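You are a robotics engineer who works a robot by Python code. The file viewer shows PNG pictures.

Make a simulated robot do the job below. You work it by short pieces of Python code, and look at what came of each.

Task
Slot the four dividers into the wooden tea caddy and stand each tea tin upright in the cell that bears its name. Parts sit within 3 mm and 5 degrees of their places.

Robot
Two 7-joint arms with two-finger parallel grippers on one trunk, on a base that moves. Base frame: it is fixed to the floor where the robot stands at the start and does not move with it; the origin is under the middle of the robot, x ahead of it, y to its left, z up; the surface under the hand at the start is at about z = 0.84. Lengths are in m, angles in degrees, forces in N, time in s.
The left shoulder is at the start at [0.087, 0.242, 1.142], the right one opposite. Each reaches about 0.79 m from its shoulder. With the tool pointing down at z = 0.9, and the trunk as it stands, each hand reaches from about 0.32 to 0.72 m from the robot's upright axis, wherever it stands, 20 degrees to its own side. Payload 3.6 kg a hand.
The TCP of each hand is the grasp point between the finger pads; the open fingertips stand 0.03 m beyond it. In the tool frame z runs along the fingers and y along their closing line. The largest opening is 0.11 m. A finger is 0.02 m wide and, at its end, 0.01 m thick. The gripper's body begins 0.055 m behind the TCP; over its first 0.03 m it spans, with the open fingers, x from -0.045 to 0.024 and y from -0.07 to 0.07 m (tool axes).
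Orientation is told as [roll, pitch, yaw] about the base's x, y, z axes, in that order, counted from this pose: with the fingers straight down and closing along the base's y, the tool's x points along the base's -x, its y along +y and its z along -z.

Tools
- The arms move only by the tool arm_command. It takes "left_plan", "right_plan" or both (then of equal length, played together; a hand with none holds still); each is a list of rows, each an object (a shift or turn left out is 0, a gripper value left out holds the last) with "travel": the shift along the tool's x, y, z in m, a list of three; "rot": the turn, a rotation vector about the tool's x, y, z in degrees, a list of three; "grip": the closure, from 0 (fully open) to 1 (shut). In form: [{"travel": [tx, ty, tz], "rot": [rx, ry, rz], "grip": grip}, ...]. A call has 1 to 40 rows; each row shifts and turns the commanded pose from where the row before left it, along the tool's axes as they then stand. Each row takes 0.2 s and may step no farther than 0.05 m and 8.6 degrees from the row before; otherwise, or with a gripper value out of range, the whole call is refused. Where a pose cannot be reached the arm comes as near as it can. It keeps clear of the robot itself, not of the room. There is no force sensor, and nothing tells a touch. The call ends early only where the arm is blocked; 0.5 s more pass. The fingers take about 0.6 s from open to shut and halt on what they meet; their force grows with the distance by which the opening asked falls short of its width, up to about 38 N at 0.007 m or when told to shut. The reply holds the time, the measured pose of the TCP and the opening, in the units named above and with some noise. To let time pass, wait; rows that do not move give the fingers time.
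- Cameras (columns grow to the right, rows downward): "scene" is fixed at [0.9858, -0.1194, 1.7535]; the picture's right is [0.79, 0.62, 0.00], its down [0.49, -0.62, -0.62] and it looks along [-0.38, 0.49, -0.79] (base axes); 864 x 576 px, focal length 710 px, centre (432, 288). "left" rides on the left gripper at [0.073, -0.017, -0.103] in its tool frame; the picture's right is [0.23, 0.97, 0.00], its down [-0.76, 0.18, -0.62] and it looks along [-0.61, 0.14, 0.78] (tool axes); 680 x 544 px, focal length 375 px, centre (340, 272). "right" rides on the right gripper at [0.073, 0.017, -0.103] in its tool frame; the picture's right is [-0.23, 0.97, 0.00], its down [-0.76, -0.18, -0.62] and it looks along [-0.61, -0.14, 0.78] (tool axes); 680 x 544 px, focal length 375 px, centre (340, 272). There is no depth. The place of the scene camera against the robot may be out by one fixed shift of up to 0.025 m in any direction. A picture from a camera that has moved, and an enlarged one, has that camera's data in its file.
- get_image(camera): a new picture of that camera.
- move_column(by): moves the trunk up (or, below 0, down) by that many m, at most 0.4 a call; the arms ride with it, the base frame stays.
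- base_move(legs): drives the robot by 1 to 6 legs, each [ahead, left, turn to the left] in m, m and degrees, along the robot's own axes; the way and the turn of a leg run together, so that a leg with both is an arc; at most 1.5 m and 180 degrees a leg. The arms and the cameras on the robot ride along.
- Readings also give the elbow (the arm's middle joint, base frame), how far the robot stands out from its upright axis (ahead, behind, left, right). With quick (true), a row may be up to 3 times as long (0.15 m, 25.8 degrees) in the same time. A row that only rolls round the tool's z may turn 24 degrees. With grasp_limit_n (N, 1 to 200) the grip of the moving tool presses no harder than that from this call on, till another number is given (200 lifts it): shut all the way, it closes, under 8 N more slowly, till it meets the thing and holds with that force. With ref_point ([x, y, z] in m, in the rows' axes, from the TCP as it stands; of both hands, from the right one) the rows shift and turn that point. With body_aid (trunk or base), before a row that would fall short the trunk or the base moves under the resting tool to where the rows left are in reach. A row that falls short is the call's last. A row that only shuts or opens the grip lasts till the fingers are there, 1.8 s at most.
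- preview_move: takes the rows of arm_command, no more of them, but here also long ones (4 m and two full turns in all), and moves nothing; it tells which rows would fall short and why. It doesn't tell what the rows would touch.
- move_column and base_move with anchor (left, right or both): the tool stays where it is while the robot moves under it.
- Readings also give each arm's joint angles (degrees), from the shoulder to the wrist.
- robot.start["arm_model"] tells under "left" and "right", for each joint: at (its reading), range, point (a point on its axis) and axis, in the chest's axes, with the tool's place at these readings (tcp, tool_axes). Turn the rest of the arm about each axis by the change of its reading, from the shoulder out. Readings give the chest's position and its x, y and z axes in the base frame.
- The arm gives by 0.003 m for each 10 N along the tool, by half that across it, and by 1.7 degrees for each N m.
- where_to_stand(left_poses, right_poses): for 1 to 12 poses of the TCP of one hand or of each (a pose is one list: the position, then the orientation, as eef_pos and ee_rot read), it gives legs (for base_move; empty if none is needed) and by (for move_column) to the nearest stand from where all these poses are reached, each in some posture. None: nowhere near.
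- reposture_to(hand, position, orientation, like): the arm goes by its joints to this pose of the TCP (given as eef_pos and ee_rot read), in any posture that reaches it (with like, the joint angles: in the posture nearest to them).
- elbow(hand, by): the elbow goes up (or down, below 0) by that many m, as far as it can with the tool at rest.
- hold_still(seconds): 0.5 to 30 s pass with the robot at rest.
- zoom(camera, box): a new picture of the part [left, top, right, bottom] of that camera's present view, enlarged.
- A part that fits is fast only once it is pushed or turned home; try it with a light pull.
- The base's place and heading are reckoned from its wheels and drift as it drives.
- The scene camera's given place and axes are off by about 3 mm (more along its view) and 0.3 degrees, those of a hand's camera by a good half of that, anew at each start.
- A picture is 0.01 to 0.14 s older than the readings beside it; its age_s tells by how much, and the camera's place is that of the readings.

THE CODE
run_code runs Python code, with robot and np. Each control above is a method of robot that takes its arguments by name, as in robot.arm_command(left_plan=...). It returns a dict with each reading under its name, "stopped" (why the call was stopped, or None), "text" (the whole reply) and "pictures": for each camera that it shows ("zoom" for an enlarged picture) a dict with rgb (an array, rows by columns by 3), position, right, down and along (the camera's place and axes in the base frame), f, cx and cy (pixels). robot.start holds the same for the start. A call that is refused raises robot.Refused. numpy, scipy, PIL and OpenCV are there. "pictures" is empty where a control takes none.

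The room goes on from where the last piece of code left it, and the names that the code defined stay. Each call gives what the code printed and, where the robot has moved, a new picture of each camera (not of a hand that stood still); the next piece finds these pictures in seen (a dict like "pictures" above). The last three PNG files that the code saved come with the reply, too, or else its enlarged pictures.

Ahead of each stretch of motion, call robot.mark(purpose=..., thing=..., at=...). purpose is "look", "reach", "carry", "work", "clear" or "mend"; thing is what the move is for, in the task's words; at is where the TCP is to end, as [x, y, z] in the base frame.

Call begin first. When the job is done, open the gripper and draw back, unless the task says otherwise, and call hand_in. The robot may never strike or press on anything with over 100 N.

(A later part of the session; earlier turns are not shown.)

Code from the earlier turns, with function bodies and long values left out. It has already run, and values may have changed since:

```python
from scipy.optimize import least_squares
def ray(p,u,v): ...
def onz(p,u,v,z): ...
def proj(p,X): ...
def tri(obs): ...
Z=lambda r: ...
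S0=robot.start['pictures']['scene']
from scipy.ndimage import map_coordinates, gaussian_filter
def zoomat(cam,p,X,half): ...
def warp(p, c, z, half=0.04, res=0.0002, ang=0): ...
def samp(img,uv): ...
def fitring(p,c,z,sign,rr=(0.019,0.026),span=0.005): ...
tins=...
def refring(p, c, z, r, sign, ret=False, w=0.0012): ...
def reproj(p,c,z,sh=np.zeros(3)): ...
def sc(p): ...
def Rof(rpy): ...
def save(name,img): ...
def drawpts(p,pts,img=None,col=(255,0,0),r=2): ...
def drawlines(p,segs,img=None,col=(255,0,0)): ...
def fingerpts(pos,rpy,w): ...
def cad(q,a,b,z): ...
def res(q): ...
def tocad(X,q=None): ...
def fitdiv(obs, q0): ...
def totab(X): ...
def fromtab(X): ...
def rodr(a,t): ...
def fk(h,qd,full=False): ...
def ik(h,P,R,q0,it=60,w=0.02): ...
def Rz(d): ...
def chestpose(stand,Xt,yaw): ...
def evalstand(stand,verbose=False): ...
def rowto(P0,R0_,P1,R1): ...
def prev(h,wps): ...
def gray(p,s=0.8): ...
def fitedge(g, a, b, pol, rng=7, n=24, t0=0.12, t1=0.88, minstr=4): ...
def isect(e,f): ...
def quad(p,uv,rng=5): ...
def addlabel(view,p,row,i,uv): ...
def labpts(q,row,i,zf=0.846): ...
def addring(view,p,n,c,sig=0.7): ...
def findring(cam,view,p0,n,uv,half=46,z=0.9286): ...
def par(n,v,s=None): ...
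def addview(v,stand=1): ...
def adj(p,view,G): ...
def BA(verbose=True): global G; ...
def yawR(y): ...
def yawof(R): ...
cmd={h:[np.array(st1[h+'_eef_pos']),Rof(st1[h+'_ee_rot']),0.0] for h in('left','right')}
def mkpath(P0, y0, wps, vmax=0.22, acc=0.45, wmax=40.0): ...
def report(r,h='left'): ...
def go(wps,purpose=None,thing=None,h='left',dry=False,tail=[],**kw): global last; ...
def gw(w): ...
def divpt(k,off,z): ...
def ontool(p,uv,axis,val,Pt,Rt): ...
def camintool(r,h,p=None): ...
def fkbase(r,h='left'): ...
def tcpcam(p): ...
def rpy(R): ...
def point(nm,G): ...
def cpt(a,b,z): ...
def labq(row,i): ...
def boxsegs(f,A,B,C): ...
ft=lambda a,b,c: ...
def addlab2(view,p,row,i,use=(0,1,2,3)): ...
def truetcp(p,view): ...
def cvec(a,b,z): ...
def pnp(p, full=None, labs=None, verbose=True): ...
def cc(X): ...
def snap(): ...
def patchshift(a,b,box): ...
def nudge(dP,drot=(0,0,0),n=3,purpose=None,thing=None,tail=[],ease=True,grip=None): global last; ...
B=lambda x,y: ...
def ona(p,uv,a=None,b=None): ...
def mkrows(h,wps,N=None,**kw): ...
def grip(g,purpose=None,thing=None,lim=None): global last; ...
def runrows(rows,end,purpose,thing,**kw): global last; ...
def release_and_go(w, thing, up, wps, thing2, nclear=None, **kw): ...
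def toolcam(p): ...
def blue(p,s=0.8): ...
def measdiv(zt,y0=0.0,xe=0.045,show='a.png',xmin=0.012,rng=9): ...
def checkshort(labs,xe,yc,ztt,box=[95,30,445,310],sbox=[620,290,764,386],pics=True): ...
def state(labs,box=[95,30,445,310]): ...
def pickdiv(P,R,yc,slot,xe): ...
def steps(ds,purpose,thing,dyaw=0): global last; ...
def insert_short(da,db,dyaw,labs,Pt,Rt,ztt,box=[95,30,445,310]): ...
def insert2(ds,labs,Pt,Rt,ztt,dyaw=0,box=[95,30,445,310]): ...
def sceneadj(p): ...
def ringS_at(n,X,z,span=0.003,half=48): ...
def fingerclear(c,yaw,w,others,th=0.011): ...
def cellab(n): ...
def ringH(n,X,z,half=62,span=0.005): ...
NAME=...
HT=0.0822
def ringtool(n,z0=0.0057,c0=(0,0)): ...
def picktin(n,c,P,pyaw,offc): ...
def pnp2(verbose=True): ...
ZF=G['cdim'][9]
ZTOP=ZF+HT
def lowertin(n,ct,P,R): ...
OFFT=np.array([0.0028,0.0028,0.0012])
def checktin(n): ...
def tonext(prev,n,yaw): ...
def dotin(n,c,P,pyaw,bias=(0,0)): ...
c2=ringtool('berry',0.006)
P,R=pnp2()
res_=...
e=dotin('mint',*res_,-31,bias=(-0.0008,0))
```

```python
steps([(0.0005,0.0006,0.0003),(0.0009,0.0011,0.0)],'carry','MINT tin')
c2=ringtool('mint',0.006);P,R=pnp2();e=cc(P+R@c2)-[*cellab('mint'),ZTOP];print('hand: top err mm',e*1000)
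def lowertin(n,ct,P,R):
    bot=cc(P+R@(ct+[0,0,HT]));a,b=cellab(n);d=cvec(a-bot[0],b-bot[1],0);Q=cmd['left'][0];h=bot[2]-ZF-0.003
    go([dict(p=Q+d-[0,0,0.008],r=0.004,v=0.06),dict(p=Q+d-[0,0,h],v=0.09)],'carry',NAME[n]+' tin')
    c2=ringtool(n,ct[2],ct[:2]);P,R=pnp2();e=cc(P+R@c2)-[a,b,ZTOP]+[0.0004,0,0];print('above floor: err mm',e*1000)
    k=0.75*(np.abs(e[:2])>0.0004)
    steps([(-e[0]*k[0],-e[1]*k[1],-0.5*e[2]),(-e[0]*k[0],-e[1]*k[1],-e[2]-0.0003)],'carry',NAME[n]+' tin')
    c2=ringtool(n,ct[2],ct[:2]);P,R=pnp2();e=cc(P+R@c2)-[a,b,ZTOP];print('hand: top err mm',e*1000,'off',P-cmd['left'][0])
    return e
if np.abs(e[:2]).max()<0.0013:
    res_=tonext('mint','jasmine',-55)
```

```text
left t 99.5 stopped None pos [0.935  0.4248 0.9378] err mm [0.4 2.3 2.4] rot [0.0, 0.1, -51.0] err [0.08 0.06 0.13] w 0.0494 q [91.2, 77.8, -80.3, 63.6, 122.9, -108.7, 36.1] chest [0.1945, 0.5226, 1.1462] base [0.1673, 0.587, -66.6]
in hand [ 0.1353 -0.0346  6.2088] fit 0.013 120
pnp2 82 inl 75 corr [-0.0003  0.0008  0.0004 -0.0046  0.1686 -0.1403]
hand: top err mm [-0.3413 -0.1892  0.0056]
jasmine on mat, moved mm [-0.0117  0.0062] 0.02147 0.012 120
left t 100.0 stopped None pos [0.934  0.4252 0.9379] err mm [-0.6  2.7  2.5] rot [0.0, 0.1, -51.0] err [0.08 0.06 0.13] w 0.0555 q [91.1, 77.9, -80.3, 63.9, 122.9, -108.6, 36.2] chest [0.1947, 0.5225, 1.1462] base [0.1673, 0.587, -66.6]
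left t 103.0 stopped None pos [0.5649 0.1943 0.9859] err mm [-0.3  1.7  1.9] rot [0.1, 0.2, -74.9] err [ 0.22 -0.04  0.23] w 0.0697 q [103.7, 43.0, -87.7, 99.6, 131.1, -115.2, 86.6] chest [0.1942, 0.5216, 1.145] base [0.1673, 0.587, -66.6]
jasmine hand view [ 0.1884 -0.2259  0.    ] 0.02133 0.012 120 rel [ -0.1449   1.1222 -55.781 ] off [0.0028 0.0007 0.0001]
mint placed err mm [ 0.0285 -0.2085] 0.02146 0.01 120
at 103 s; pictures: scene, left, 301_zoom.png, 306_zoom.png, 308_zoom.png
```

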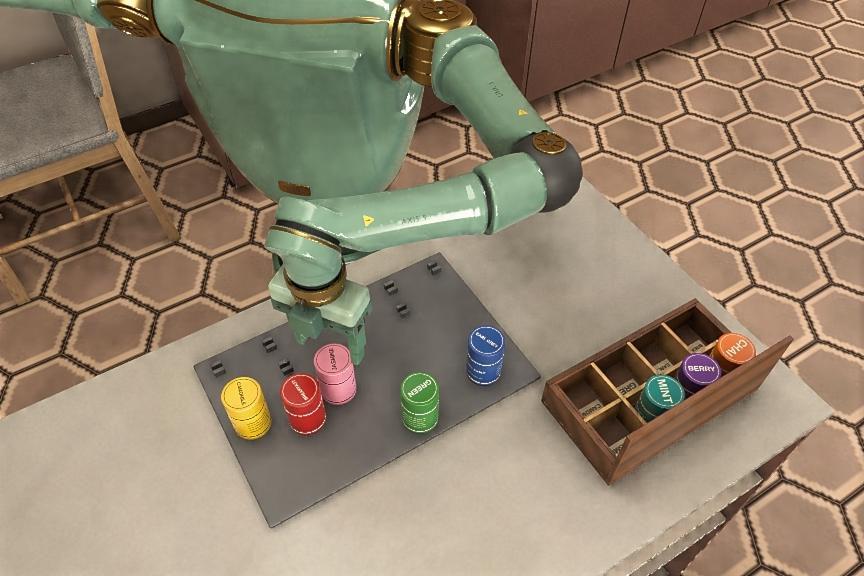

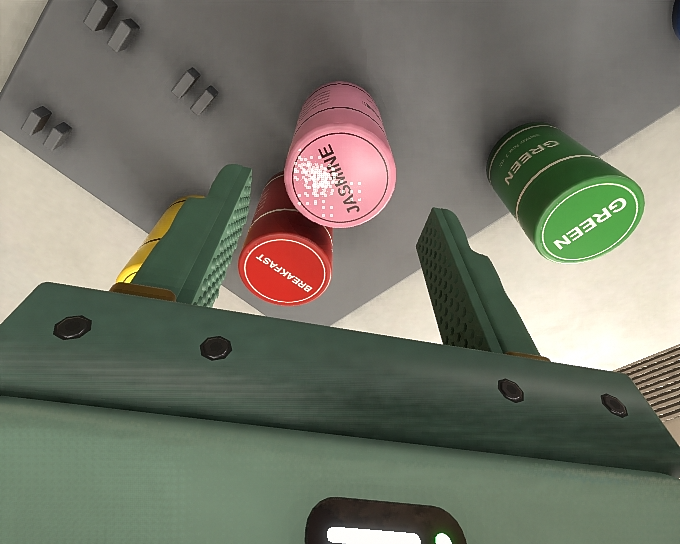

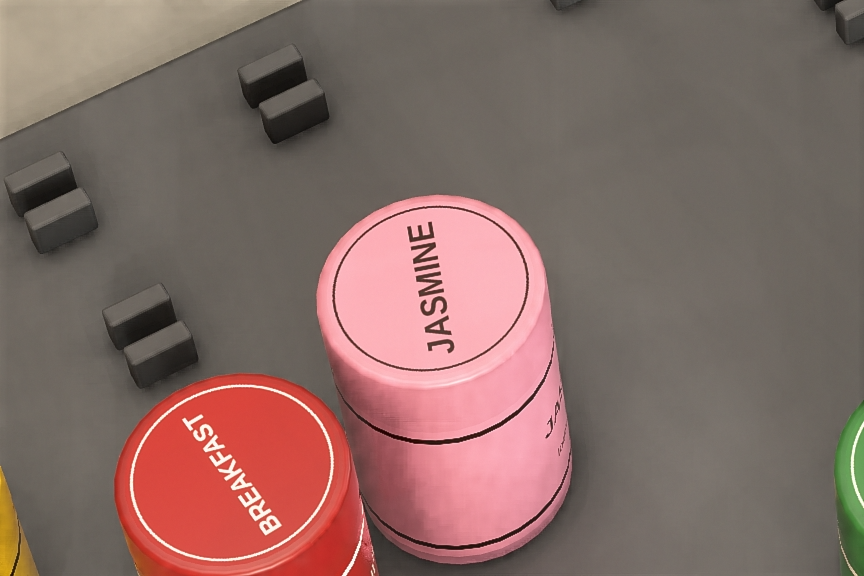

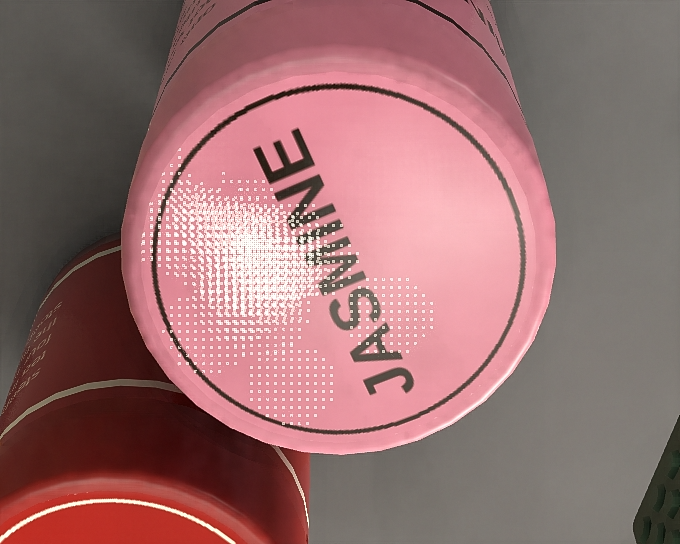

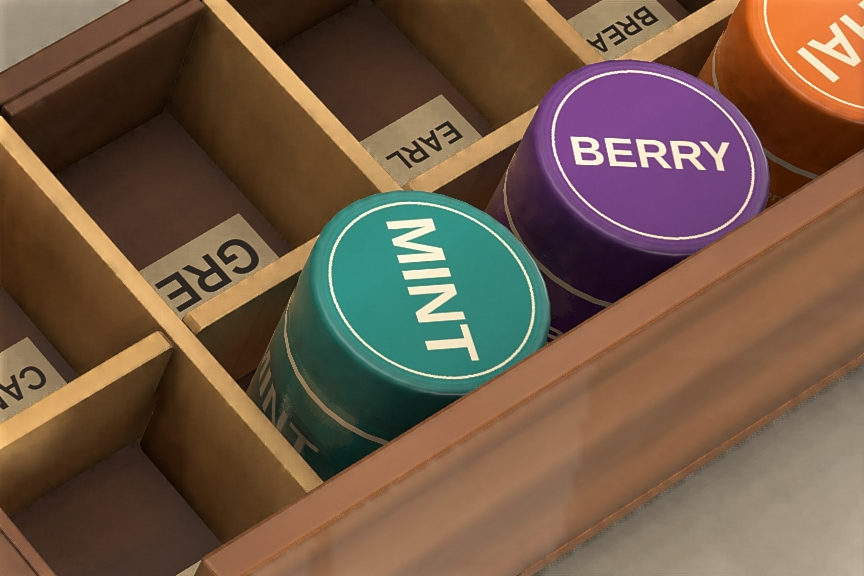

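```python
e=dotin('jasmine',*res_,-31)
```

```text
left t 105.4 stopped None pos [0.5652 0.196  0.9357] err mm [0.2 2.3 1.8] rot [0.1, 0.1, -75.0] err [ 0.12 -0.07  0.13] w 0.0497 q [97.0, 43.4, -87.8, 100.3, 122.6, -109.8, 83.9] chest [0.1942, 0.5216, 1.1451] base [0.1673, 0.587, -66.6]
in hand [-0.0566 -0.0494  6.4351] fit 0.022 120
left t 109.0 stopped None pos [0.9139 0.3629 0.9919] err mm [1.4 2.2 1.2] rot [0.3, -0.2, -51.1] err [ 0.03 -0.36  0.03] w 0.0497 q [102.1, 70.1, -83.4, 62.2, 127.3, -119.7, 48.0] chest [0.1945, 0.5216, 1.145] base [0.1673, 0.587, -66.6]
in hand [-0.1321 -0.0478  6.4721] fit 0.016 120
pnp2 51 inl 36 corr [ 0.0002 -0.0003 -0.0001  0.0033  0.0571 -0.116 ]
hover err mm [ 0.6303 -0.2218] off [0.0029 0.0025 0.0013]
left t 110.3 stopped None pos [0.9127 0.3636 0.9409] err mm [0.7 2.5 1.3] rot [0.3, -0.2, -51.2] err [ 0.03 -0.36 -0.07] w 0.0497 q [95.0, 70.6, -83.3, 62.9, 122.8, -109.6, 42.9] chest [0.1944, 0.5217, 1.145] base [0.1673, 0.587, -66.6]
in hand [-0.1371 -0.0507  6.4765] fit 0.014 120
pnp2 51 inl 39 corr [-0.0006  0.0016 -0.0013 -0.0265  0.4568 -0.0338]
above floor: err mm [ 0.3905 -0.4979  3.8283]
left t 110.9 stopped None pos [0.9138 0.3649 0.9383] err mm [1.7 3.4 2.8] rot [0.1, -0.3, -51.1] err [-0.17 -0.27  0.03] w 0.0497 q [94.5, 70.6, -83.2, 62.6, 122.6, -108.9, 42.3] chest [0.1941, 0.5219, 1.1451] base [0.1673, 0.587, -66.6]
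in hand [-0.3286 -0.0139  6.6685] fit 0.016 120
pnp2 49 inl 40 corr [ 0.001   0.0009  0.     -0.0135  0.0289 -0.0509]
hand: top err mm [ 0.8519  0.3449 -0.3061] off [0.0039 0.0022 0.0023]
scene [1.2596 0.2754] 0.02123 0.048 57
at 111 s; pictures: scene, left, 322_zoom.png, 323_zoom.png, 324_zoom.png
```

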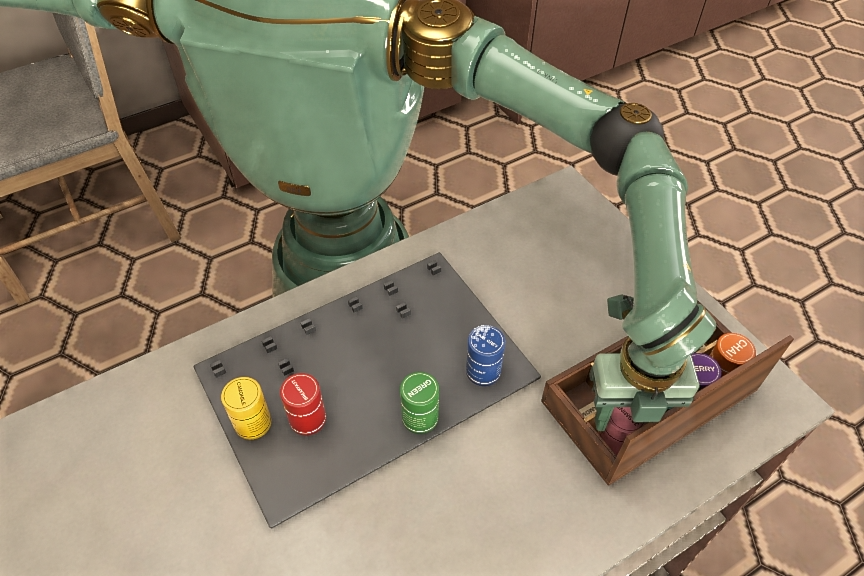

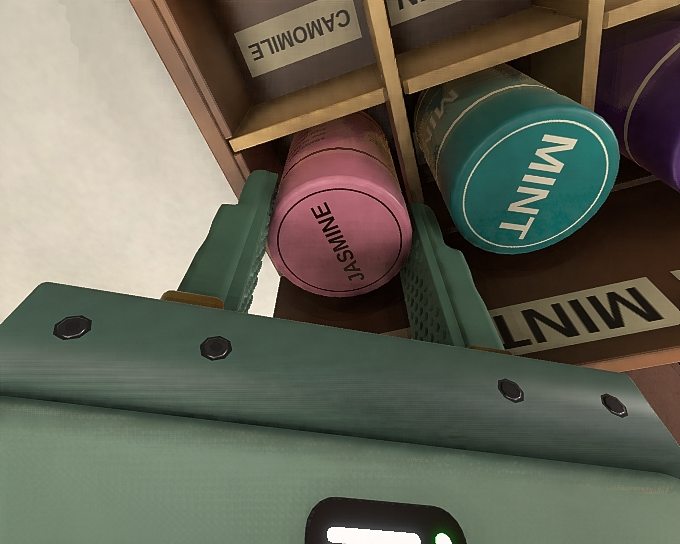

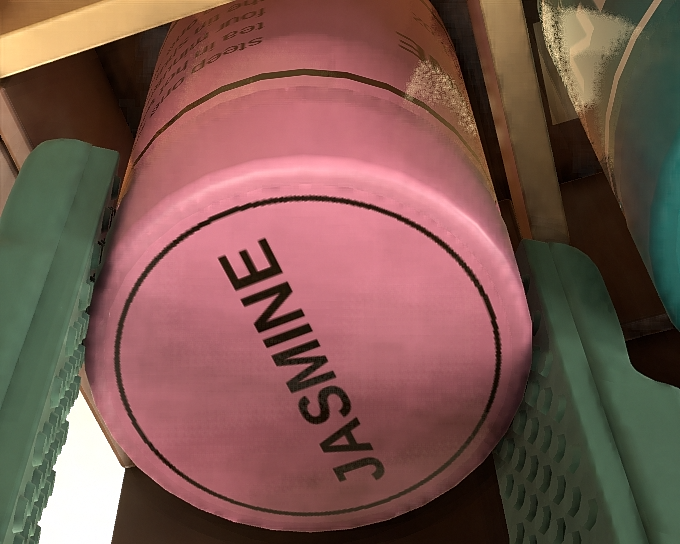

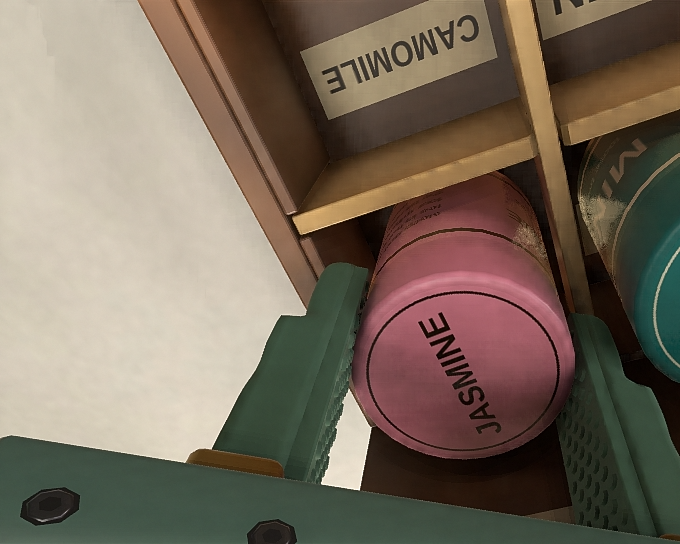

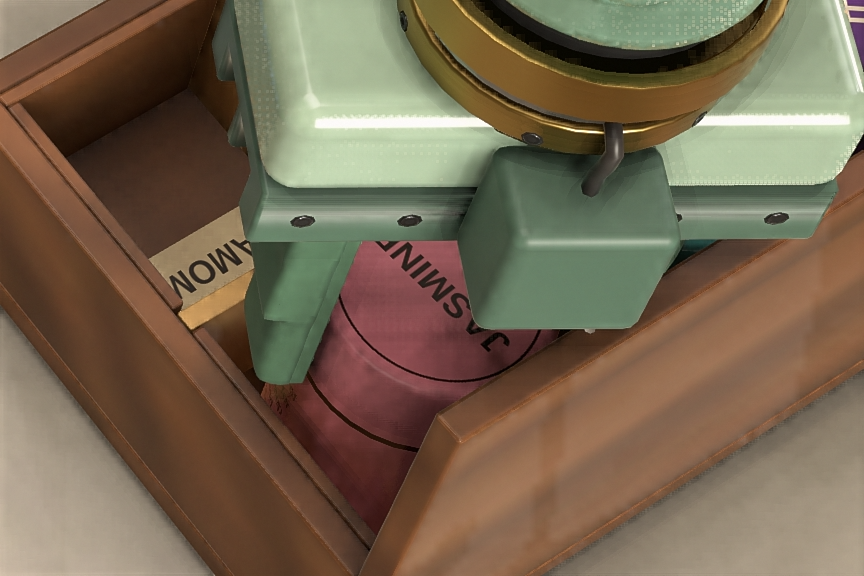

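```python
res_=tonext('jasmine','breakfast',-75)
PL={}
for n in('chai','berry','mint','jasmine'):
    c_,r_,e_,k,p=ringS_at(n,cpt(*cellab(n),0),ZTOP);PL[n]=c_;print(n,(cc(c_)[:2]-cellab(n))*1000,round(r_,5),round(e_,3),k)
```

```text
breakfast on mat, moved mm [-0.0121  0.0062] 0.02147 0.011 120
left t 112.3 stopped None pos [0.9127 0.3642 0.9368] err mm [0.6 2.7 1.3] rot [0.2, -0.3, -51.1] err [-0.11 -0.34  0.03] w 0.0556 q [94.4, 70.7, -83.2, 62.9, 122.5, -108.8, 42.5] chest [0.1944, 0.5217, 1.145] base [0.1673, 0.587, -66.6]
left t 115.4 stopped None pos [0.5653 0.1356 0.9855] err mm [1.3 3.9 1.5] rot [0.0, 0.1, -94.8] err [ 0.1  -0.01  0.33] w 0.0693 q [102.2, 32.9, -85.9, 82.9, 129.7, -116.7, 61.0] chest [0.1941, 0.5215, 1.145] base [0.1673, 0.587, -66.6]
breakfast hand view [-0.372  -0.5157  0.    ] 0.02155 0.015 120 rel [ -0.2272  -0.4256 -56.9631] off [0.0024 0.0019 0.0012]
jasmine placed err mm [1.0773 0.5734] 0.02146 0.011 120
chai [ 0.668  -0.9926] 0.02146 0.01 120
berry [-0.0643 -0.0674] 0.02146 0.012 120
mint [ 0.0283 -0.2087] 0.02146 0.01 120
jasmine [1.0771 0.5732] 0.02146 0.011 120
at 115 s; pictures: scene, left, 335_zoom.png, 336_zoom.png, 337_zoom.png
```

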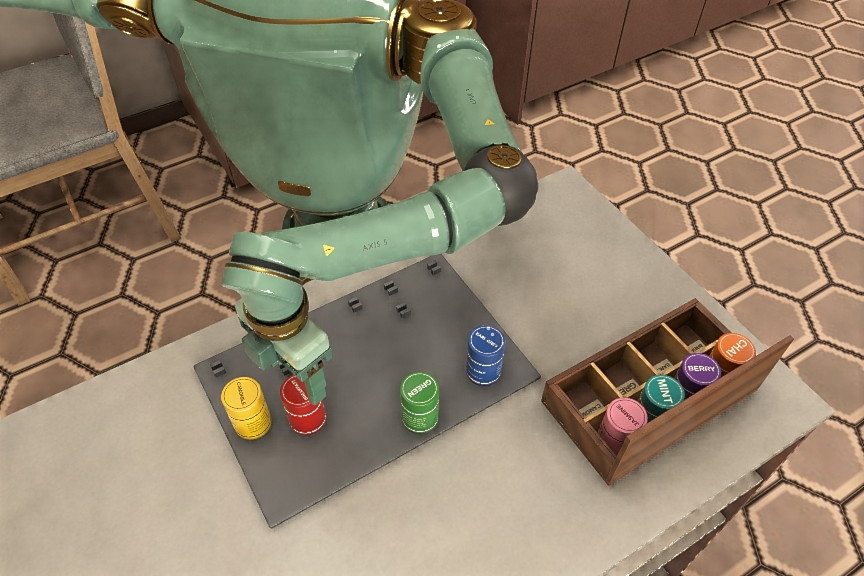

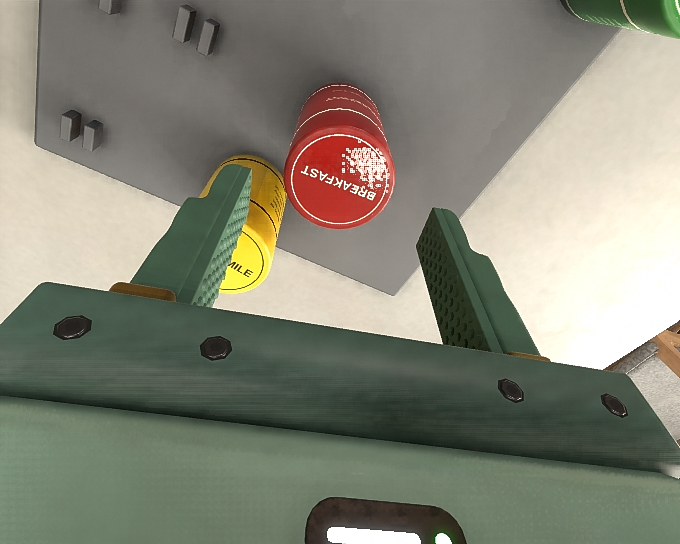

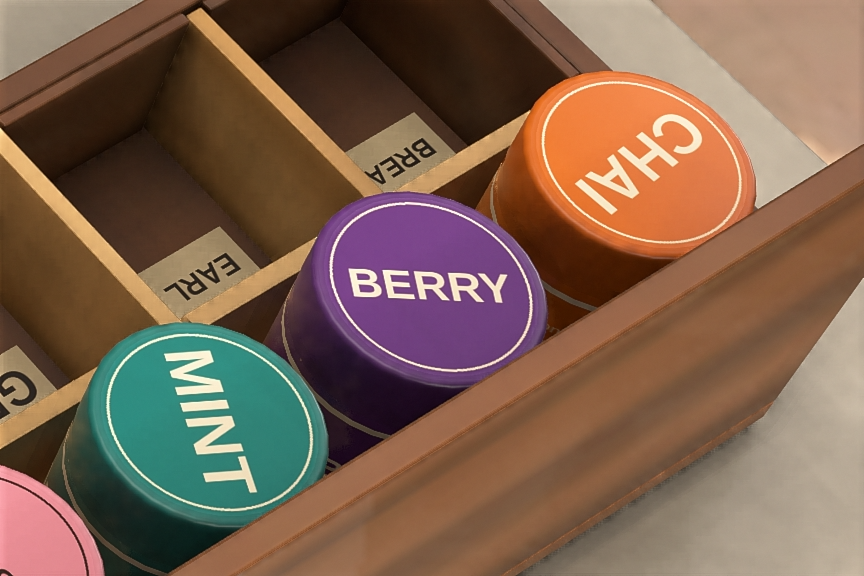

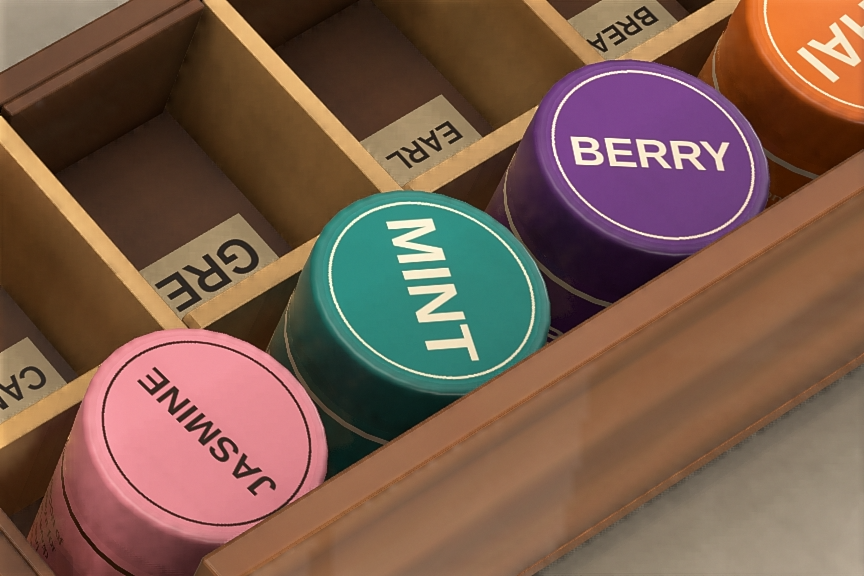

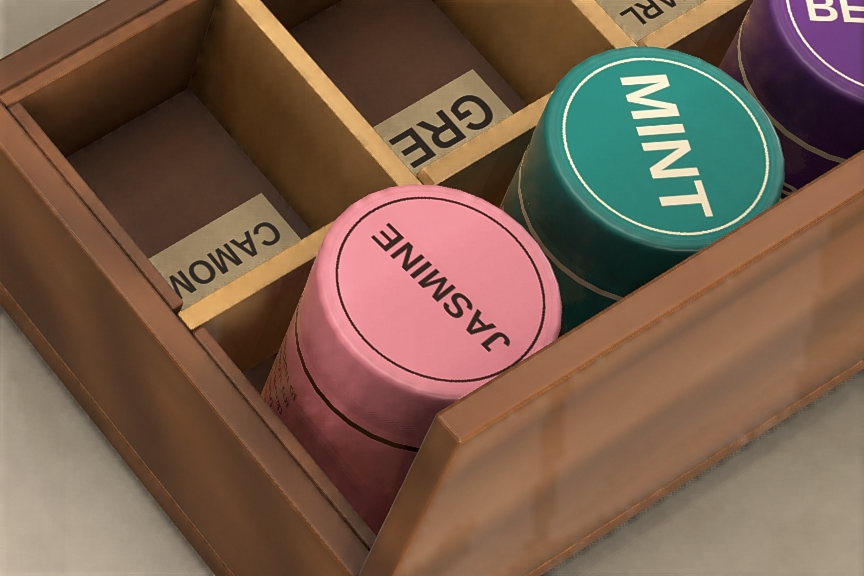

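```python
def ringfix(n,X):
    z=X[2];s0=sceneadj(S0);p=sceneadj(zoomat('scene',s0,X,48));sign=tins[n][2];r=0.02147
    q_,s_=fitring(p,X,z,sign,rr=(0.0215,0.0215),span=0.0035)
    a=p['rgb'].astype(float);g=gaussian_filter(a.mean(2) if sign<0 else a.min(2),0.8)*sign;c=np.array(q_[:2])
    th=np.linspace(0,2*np.pi,120,endpoint=False)
    for w in(0.0012,0.0009):
        rs=r+np.linspace(-w,w,41)
        v=samp(g,proj(p,np.stack([c[0]+np.outer(np.cos(th),rs),c[1]+np.outer(np.sin(th),rs),np.full((120,41),z)],-1)))
        v=v-np.maximum(v[:,0],v[:,-1])[:,None];mx=v.max(1);ok=mx>12
        wt=np.clip(v-0.5*mx[:,None],0,None);rr=(wt*rs).sum(1)/(wt.sum(1)+1e-9)
        pts=np.stack([c[0]+rr*np.cos(th),c[1]+rr*np.sin(th)],1)[ok]
        if ok.sum()<15:return None,9,0
        o=least_squares(lambda q:(np.hypot(pts[:,0]-q[0],pts[:,1]-q[1])-r)*1000,c,loss='cauchy',f_scale=0.08);c=o.x
    return np.r_[c,z],np.median(np.abs(o.fun)),int((np.abs(o.fun)<0.15).sum())
def esttop(n,ct):
    G['vLx']=np.array([0,0.0004,-0.0004,0,0.15,-0.08]);P,R=truetcp(snap(),'Lx');T=P+R@ct
    c,e,k=ringfix(n,T);ab=np.array(cellab(n))
    print('  hand',(cc(T)[:2]-ab)*1000,'z',round(T[2],4),'scene',None if c is None else (cc(c)[:2]-ab)*1000,round(e,3),k)
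    if c is not None and k>=30:T=0.7*c+0.3*T
    return cc(T)-[*ab,ZTOP]
def dotin2(n,c,P,pyaw):
    ct=picktin(n,c,P,G['cad'][2]+pyaw,OFFT)
    if ct is None:return None
    ct=ringtool(n,ct[2],ct[:2]);e=esttop(n,ct);print('hover err',e*1000)
    if np.abs(e[:2]).max()>0.005:print('too far off');return None
    d=cvec(-e[0],-e[1],0);Q=cmd['left'][0];h=e[2]-0.003
    go([dict(p=Q+d-[0,0,0.008],r=0.004,v=0.06),dict(p=Q+d-[0,0,h],v=0.09)],'carry',NAME[n]+' tin')
    e=esttop(n,ct);print('above floor',e*1000);k=0.75*(np.abs(e[:2])>0.0004);dz=float(np.clip(0.5*(e[2]+0.003),0.0022,0.004))+0.0004
    steps([(-e[0]*k[0],-e[1]*k[1],-0.5*dz),(-e[0]*k[0],-e[1]*k[1],-dz)],'carry',NAME[n]+' tin')
    c2=ringtool(n,ct[2],ct[:2]);e=esttop(n,c2);print('down',e*1000)
    c,e_,k=ringfix(n,cpt(*cellab(n),ZTOP));print('scene at floor',(cc(c)[:2]-cellab(n))*1000,e_,k)
    return e
e=dotin2('breakfast',*res_,-45)
```

```text
left t 117.7 stopped None pos [0.5668 0.1328 0.9356] err mm [3.  1.5 2.9] rot [-0.2, 0.0, -95.2] err [ 0.02  0.2  -0.07] w 0.0497 q [95.9, 32.7, -85.5, 82.6, 122.1, -111.4, 57.3] chest [0.1942, 0.5218, 1.1451] base [0.1673, 0.587, -66.6]
in hand [ 0.6221 -0.0641  5.6518] fit 0.013 120
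left t 122.3 stopped None pos [0.9206 0.57   0.9917] err mm [1.7 4.  1.7] rot [0.2, 0.0, -65.2] err [ 0.08 -0.18 -0.07] w 0.0495 q [111.5, 100.6, -89.9, 79.8, 129.4, -124.2, 23.5] chest [0.1941, 0.522, 1.1436] base [0.1673, 0.587, -66.6]
in hand [ 0.5942 -0.0614  5.6413] fit 0.014 120
  hand [0.9206 1.9834] z 0.986 scene [1.2216 1.0277] 0.024 104
hover err [ 1.1313  1.3144 54.4938]
left t 123.6 stopped None pos [0.9176 0.5683 0.9413] err mm [0.2 3.2 2.8] rot [0.2, 0.0, -65.2] err [ 0.08 -0.18 -0.07] w 0.0495 q [108.7, 101.7, -97.3, 81.1, 123.5, -109.5, 16.1] chest [0.1941, 0.522, 1.1436] base [0.1673, 0.587, -66.6]
  hand [-1.0156 -0.7428] z 0.9352 scene [-0.325  -1.3449] 0.034 99
above floor [-0.5322 -1.1643  3.7168]
left t 124.3 stopped None pos [0.9195 0.5685 0.9383] err mm [1.4 2.7 3.6] rot [0.2, 0.0, -65.2] err [ 0.08 -0.18 -0.07] w 0.0495 q [108.5, 101.4, -97.8, 80.6, 123.3, -108.6, 15.5] chest [0.1937, 0.5221, 1.1437] base [0.1673, 0.587, -66.6]
in hand [ 0.5427 -0.0458  5.6818] fit 0.011 120
  hand [ 0.0935 -0.2443] z 0.9314 scene [ 0.2515 -0.1189] 0.021 99
down [ 0.2041 -0.1565 -0.0478]
scene at floor [ 0.2691 -0.1561] 0.019841218810875277 99
at 124 s; pictures: scene, left, 352_zoom.png, 354_zoom.png, 355_zoom.png
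```

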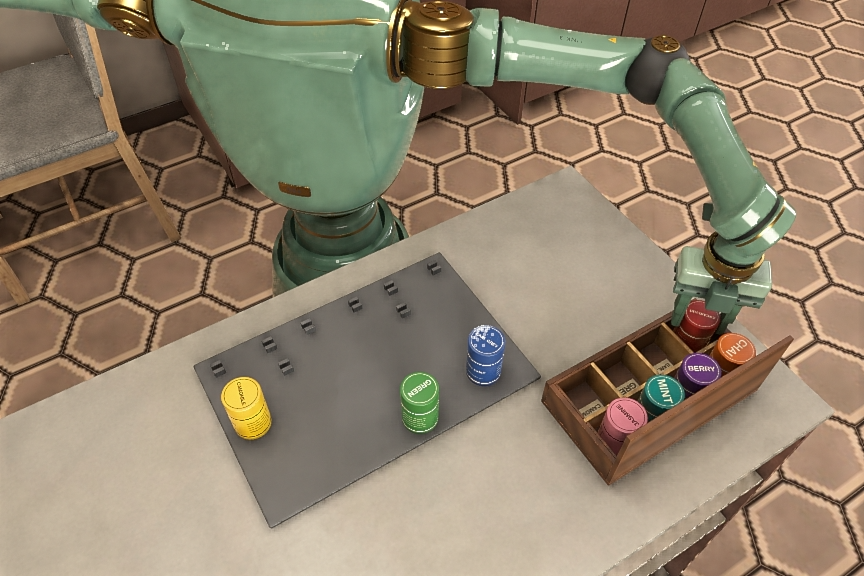

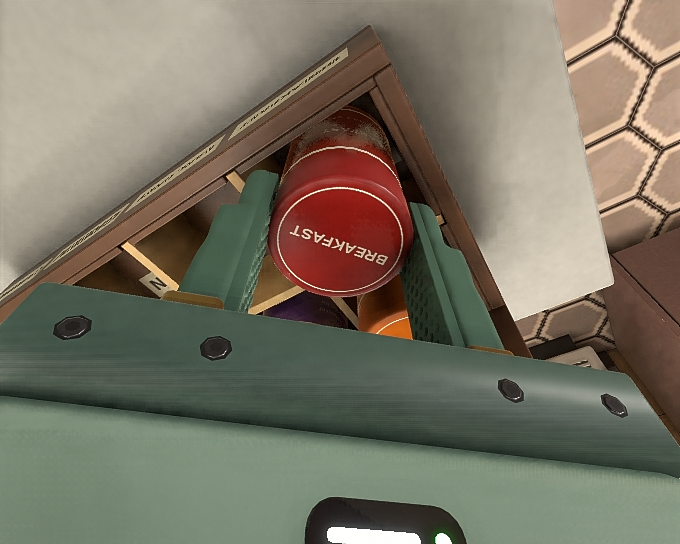

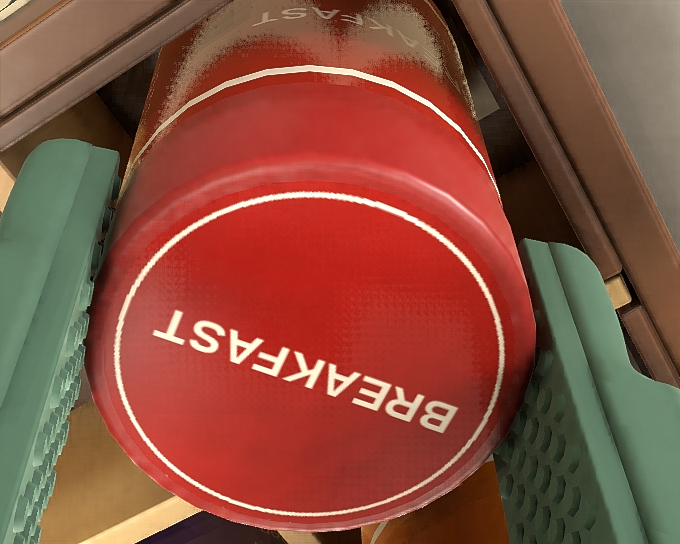

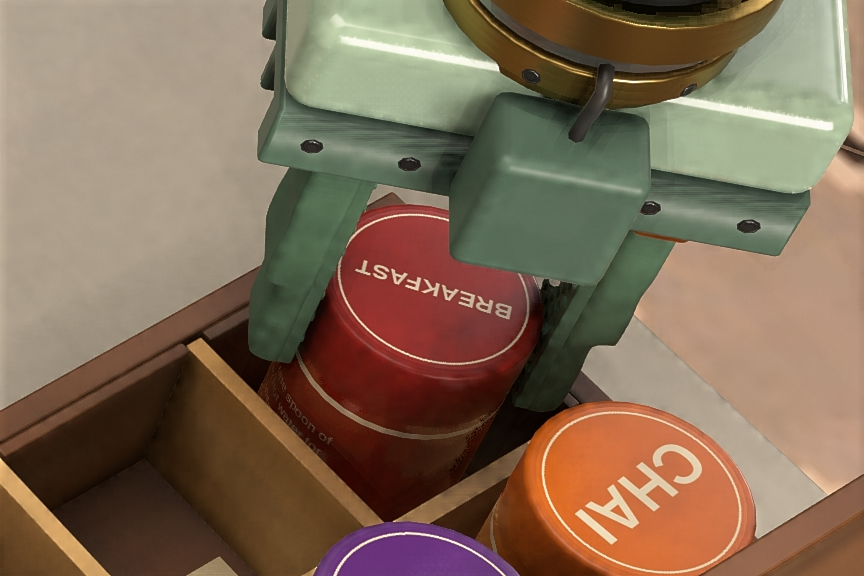

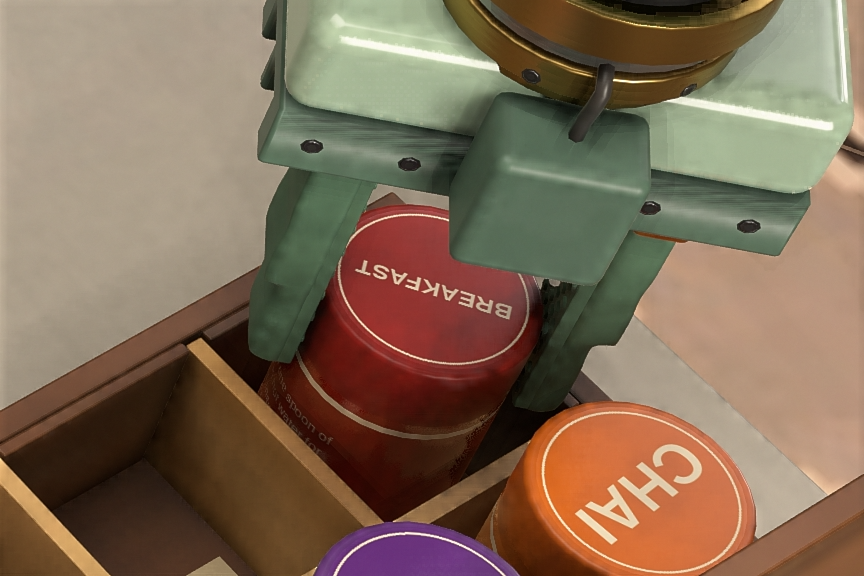

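```python
res_=tonext('breakfast','earl',-45)
if res_ is not None and np.abs((res_[0]-res_[1])[:2]).max()<0.005:
    e=dotin2('earl',*res_,-45)
```

```text
earl on mat, moved mm [-0.0117  0.0081] 0.02147 0.027 119
left t 125.5 stopped None pos [0.919  0.5693 0.9363] err mm [0.9 3.5 1.6] rot [0.1, 0.0, -65.2] err [ 0.04 -0.09 -0.07] w 0.0594 q [108.4, 101.5, -97.9, 80.8, 123.2, -108.4, 15.4] chest [0.194, 0.5221, 1.1436] base [0.1673, 0.587, -66.6]
left t 128.0 stopped None pos [0.7085 0.3477 0.9853] err mm [0.1 2.2 1.3] rot [0.2, -0.1, -65.2] err [-0.01 -0.22 -0.07] w 0.0702 q [106.3, 78.0, -90.7, 112.5, 131.1, -115.4, 74.4] chest [0.1928, 0.5238, 1.1486] base [0.1673, 0.587, -66.6]
earl hand view [ 0.9141 -0.6113  0.    ] 0.02156 0.013 120 rel [ -0.0658  -1.0164 -57.2752] off [0.0035 0.0024 0.0016]
breakfast placed err mm [0.3363 0.0467] 0.02146 0.011 120
left t 130.6 stopped None pos [0.7104 0.3474 0.9351] err mm [2.1 2.9 2.7] rot [0.1, 0.0, -65.2] err [ 0.04 -0.09 -0.07] w 0.0498 q [98.9, 77.9, -91.9, 112.3, 121.4, -105.2, 69.1] chest [0.1926, 0.524, 1.1487] base [0.1673, 0.587, -66.6]
in hand [ 0.9182 -0.0123  5.6685] fit 0.012 120
left t 133.5 stopped None pos [0.8986 0.5064 0.9914] err mm [2.  1.8 1.4] rot [0.1, 0.0, -65.1] err [ 0.04 -0.09  0.03] w 0.0498 q [111.3, 95.5, -91.1, 84.4, 130.6, -122.9, 32.8] chest [0.1941, 0.5214, 1.1431] base [0.1673, 0.587, -66.6]
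in hand [ 0.901  -0.0156  5.6583] fit 0.013 120
  hand [1.0707 0.9419] z 0.9874 scene [ 2.1591 -0.1316] 0.043 99
hover err [ 1.8326  0.1904 55.931 ]
left t 134.6 stopped None pos [0.8954 0.5085 0.9388] err mm [0.6 3.5 1.8] rot [0.3, 0.0, -65.2] err [ 0.13 -0.27 -0.07] w 0.0498 q [106.6, 96.5, -96.6, 85.8, 123.8, -108.1, 25.3] chest [0.194, 0.5214, 1.1432] base [0.1673, 0.587, -66.6]
  hand [-1.4633  1.3017] z 0.9337 scene [-0.8673  0.2235] 0.019 94
above floor [-1.0461  0.5469  2.2484]
left t 135.2 stopped None pos [0.8956 0.5075 0.938 ] err mm [0.2 3.1 4. ] rot [0.1, -0.1, -65.1] err [-0.05 -0.13  0.03] w 0.0498 q [106.4, 96.2, -96.7, 85.4, 123.7, -107.5, 25.0] chest [0.1938, 0.5215, 1.1433] base [0.1673, 0.587, -66.6]
in hand [ 0.8936 -0.0124  5.6683] fit 0.011 120
  hand [-1.4735 -1.0125] z 0.9326 scene [ 0.5248 -0.7715] 0.031 94
down [-0.0747 -0.8438  1.1101]
scene at floor [ 0.1066 -0.0099] 0.01437072302969307 94
at 135 s; pictures: scene, left, 378_zoom.png, 380_zoom.png, 381_zoom.png
```

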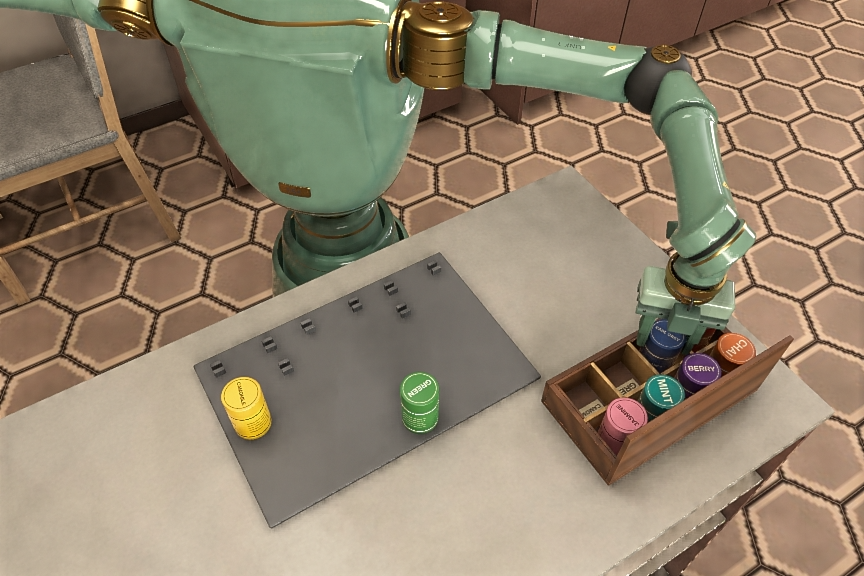

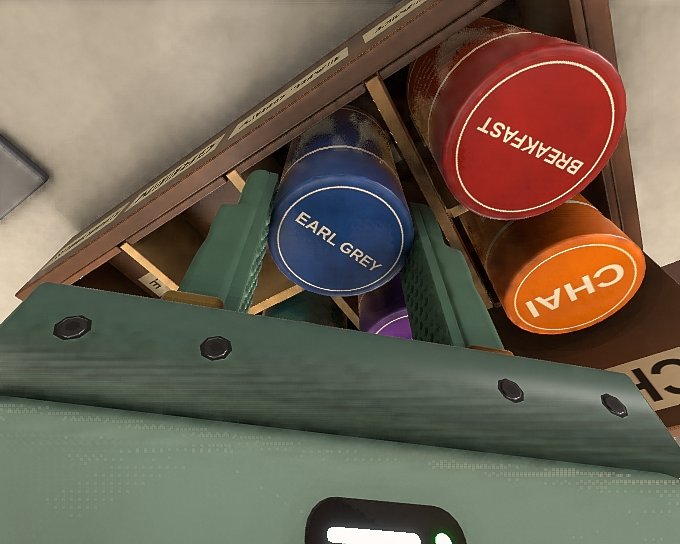

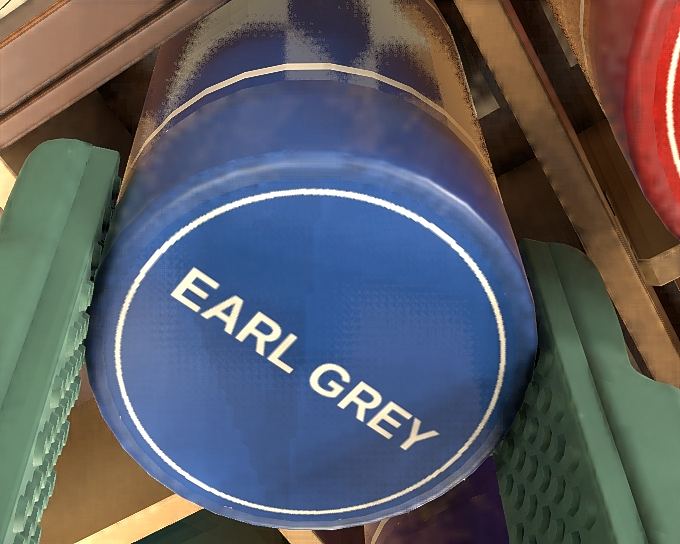

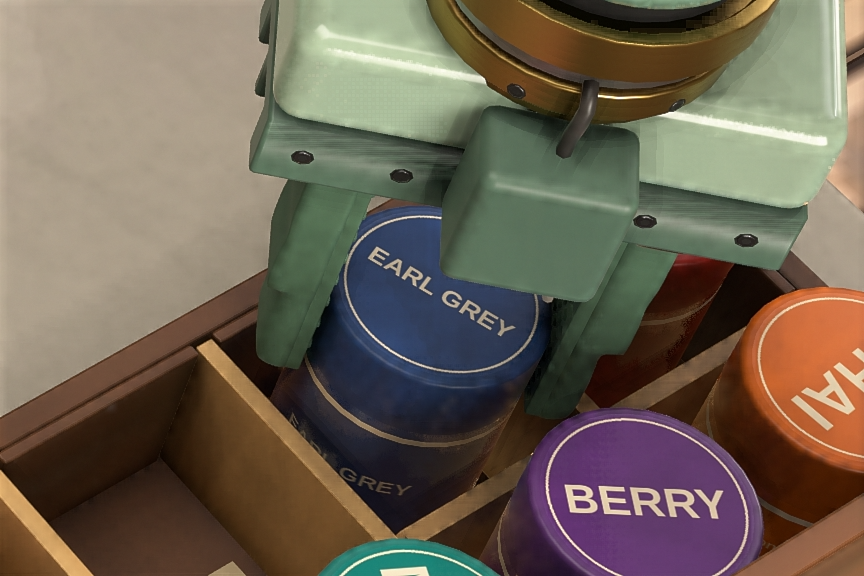

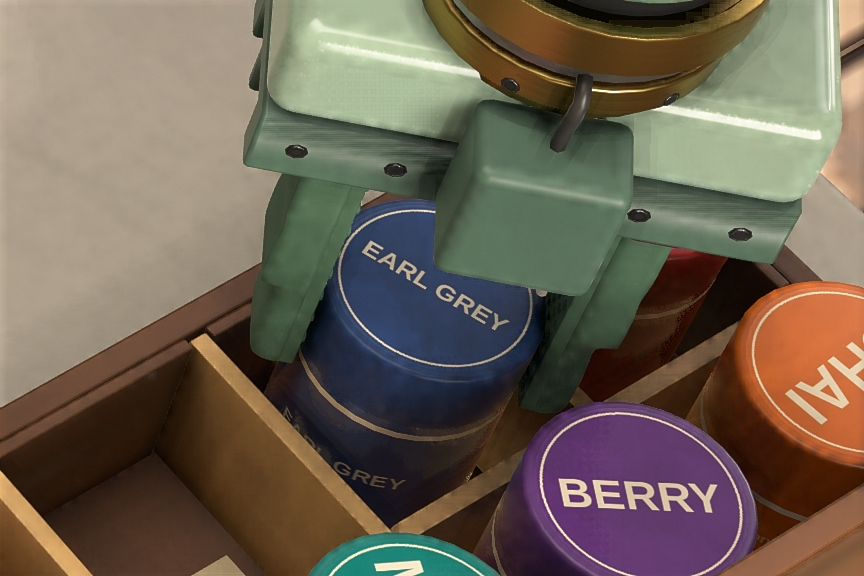

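```python
res_=tonext('earl','green',-45)
if res_ is not None and np.abs((res_[0]-res_[1])[:2]).max()<0.005:
    e=dotin2('green',*res_,-45)
```

```text
green on mat, moved mm [-0.0121  0.0066] 0.02147 0.009 120
left t 136.0 stopped None pos [0.8964 0.5082 0.9377] err mm [1.  3.8 3.7] rot [0.1, -0.1, -65.1] err [-0.05 -0.13  0.03] w 0.058 q [106.4, 96.2, -96.8, 85.4, 123.5, -107.2, 24.9] chest [0.1939, 0.5215, 1.1432] base [0.1673, 0.587, -66.6]
left t 138.6 stopped None pos [0.6849 0.2326 0.9866] err mm [1.  2.5 2.6] rot [0.0, -0.1, -65.0] err [-0.09 -0.04  0.13] w 0.0701 q [105.8, 56.6, -90.4, 94.0, 130.9, -114.6, 76.9] chest [0.1941, 0.5221, 1.144] base [0.1673, 0.587, -66.6]
green hand view [ 0.3652 -1.0923  0.    ] 0.02147 0.013 120 rel [ -1.1371  -0.5098 -58.033 ] off [0.004  0.0014 0.0023]
earl placed err mm [ 0.0314 -0.0128] 0.02146 0.012 120
left t 141.0 stopped None pos [0.6824 0.2336 0.9334] err mm [-0.3  4.   1.7] rot [0.0, 0.0, -65.1] err [0.   0.   0.03] w 0.0495 q [100.7, 56.8, -92.5, 94.6, 123.2, -105.9, 72.9] chest [0.1954, 0.5221, 1.143] base [0.1673, 0.587, -66.6]
in hand [-0.0236 -0.0546  4.1509] fit 0.015 120
left t 144.0 stopped None pos [0.8755 0.4459 0.9909] err mm [1.7 1.7 2.4] rot [0.0, 0.0, -65.0] err [0.   0.   0.13] w 0.0495 q [108.3, 88.7, -89.9, 86.5, 130.9, -120.5, 40.5] chest [0.1955, 0.5222, 1.1431] base [0.1673, 0.587, -66.6]
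in hand [-0.0425 -0.0538  4.1449] fit 0.014 120
  hand [ 0.4275 -0.9882] z 0.986 scene [ 1.023  -0.5239] 0.013 89
hover err [ 0.8444 -0.6632 54.5454]
left t 145.3 stopped None pos [0.8731 0.4488 0.9382] err mm [-0.1  3.7  1.3] rot [0.0, 0.0, -65.1] err [0.   0.   0.03] w 0.0495 q [102.2, 89.6, -93.2, 87.5, 124.1, -106.9, 33.5] chest [0.1954, 0.5223, 1.1431] base [0.1673, 0.587, -66.6]
  hand [-1.6975  1.8136] z 0.9347 scene [-0.3055  0.321 ] 0.017 84
above floor [-0.7231  0.7688  3.1846]
left t 146.0 stopped None pos [0.8738 0.4482 0.9371] err mm [0.3 3.8 3.7] rot [0.0, 0.0, -65.0] err [0.   0.   0.13] w 0.0495 q [101.9, 89.3, -93.3, 87.1, 123.8, -106.3, 33.0] chest [0.1953, 0.5224, 1.1431] base [0.1673, 0.587, -66.6]
in hand [-0.0411 -0.0519  4.1451] fit 0.015 120
  hand [-0.3956  1.9796] z 0.9317 scene [0.508 0.697] 0.011 83
down [0.2369 1.0818 0.204 ]
scene at floor [0.4325 0.8199] 0.011578948142047449 84
at 146 s; pictures: scene, left, 404_zoom.png, 406_zoom.png, 407_zoom.png
```

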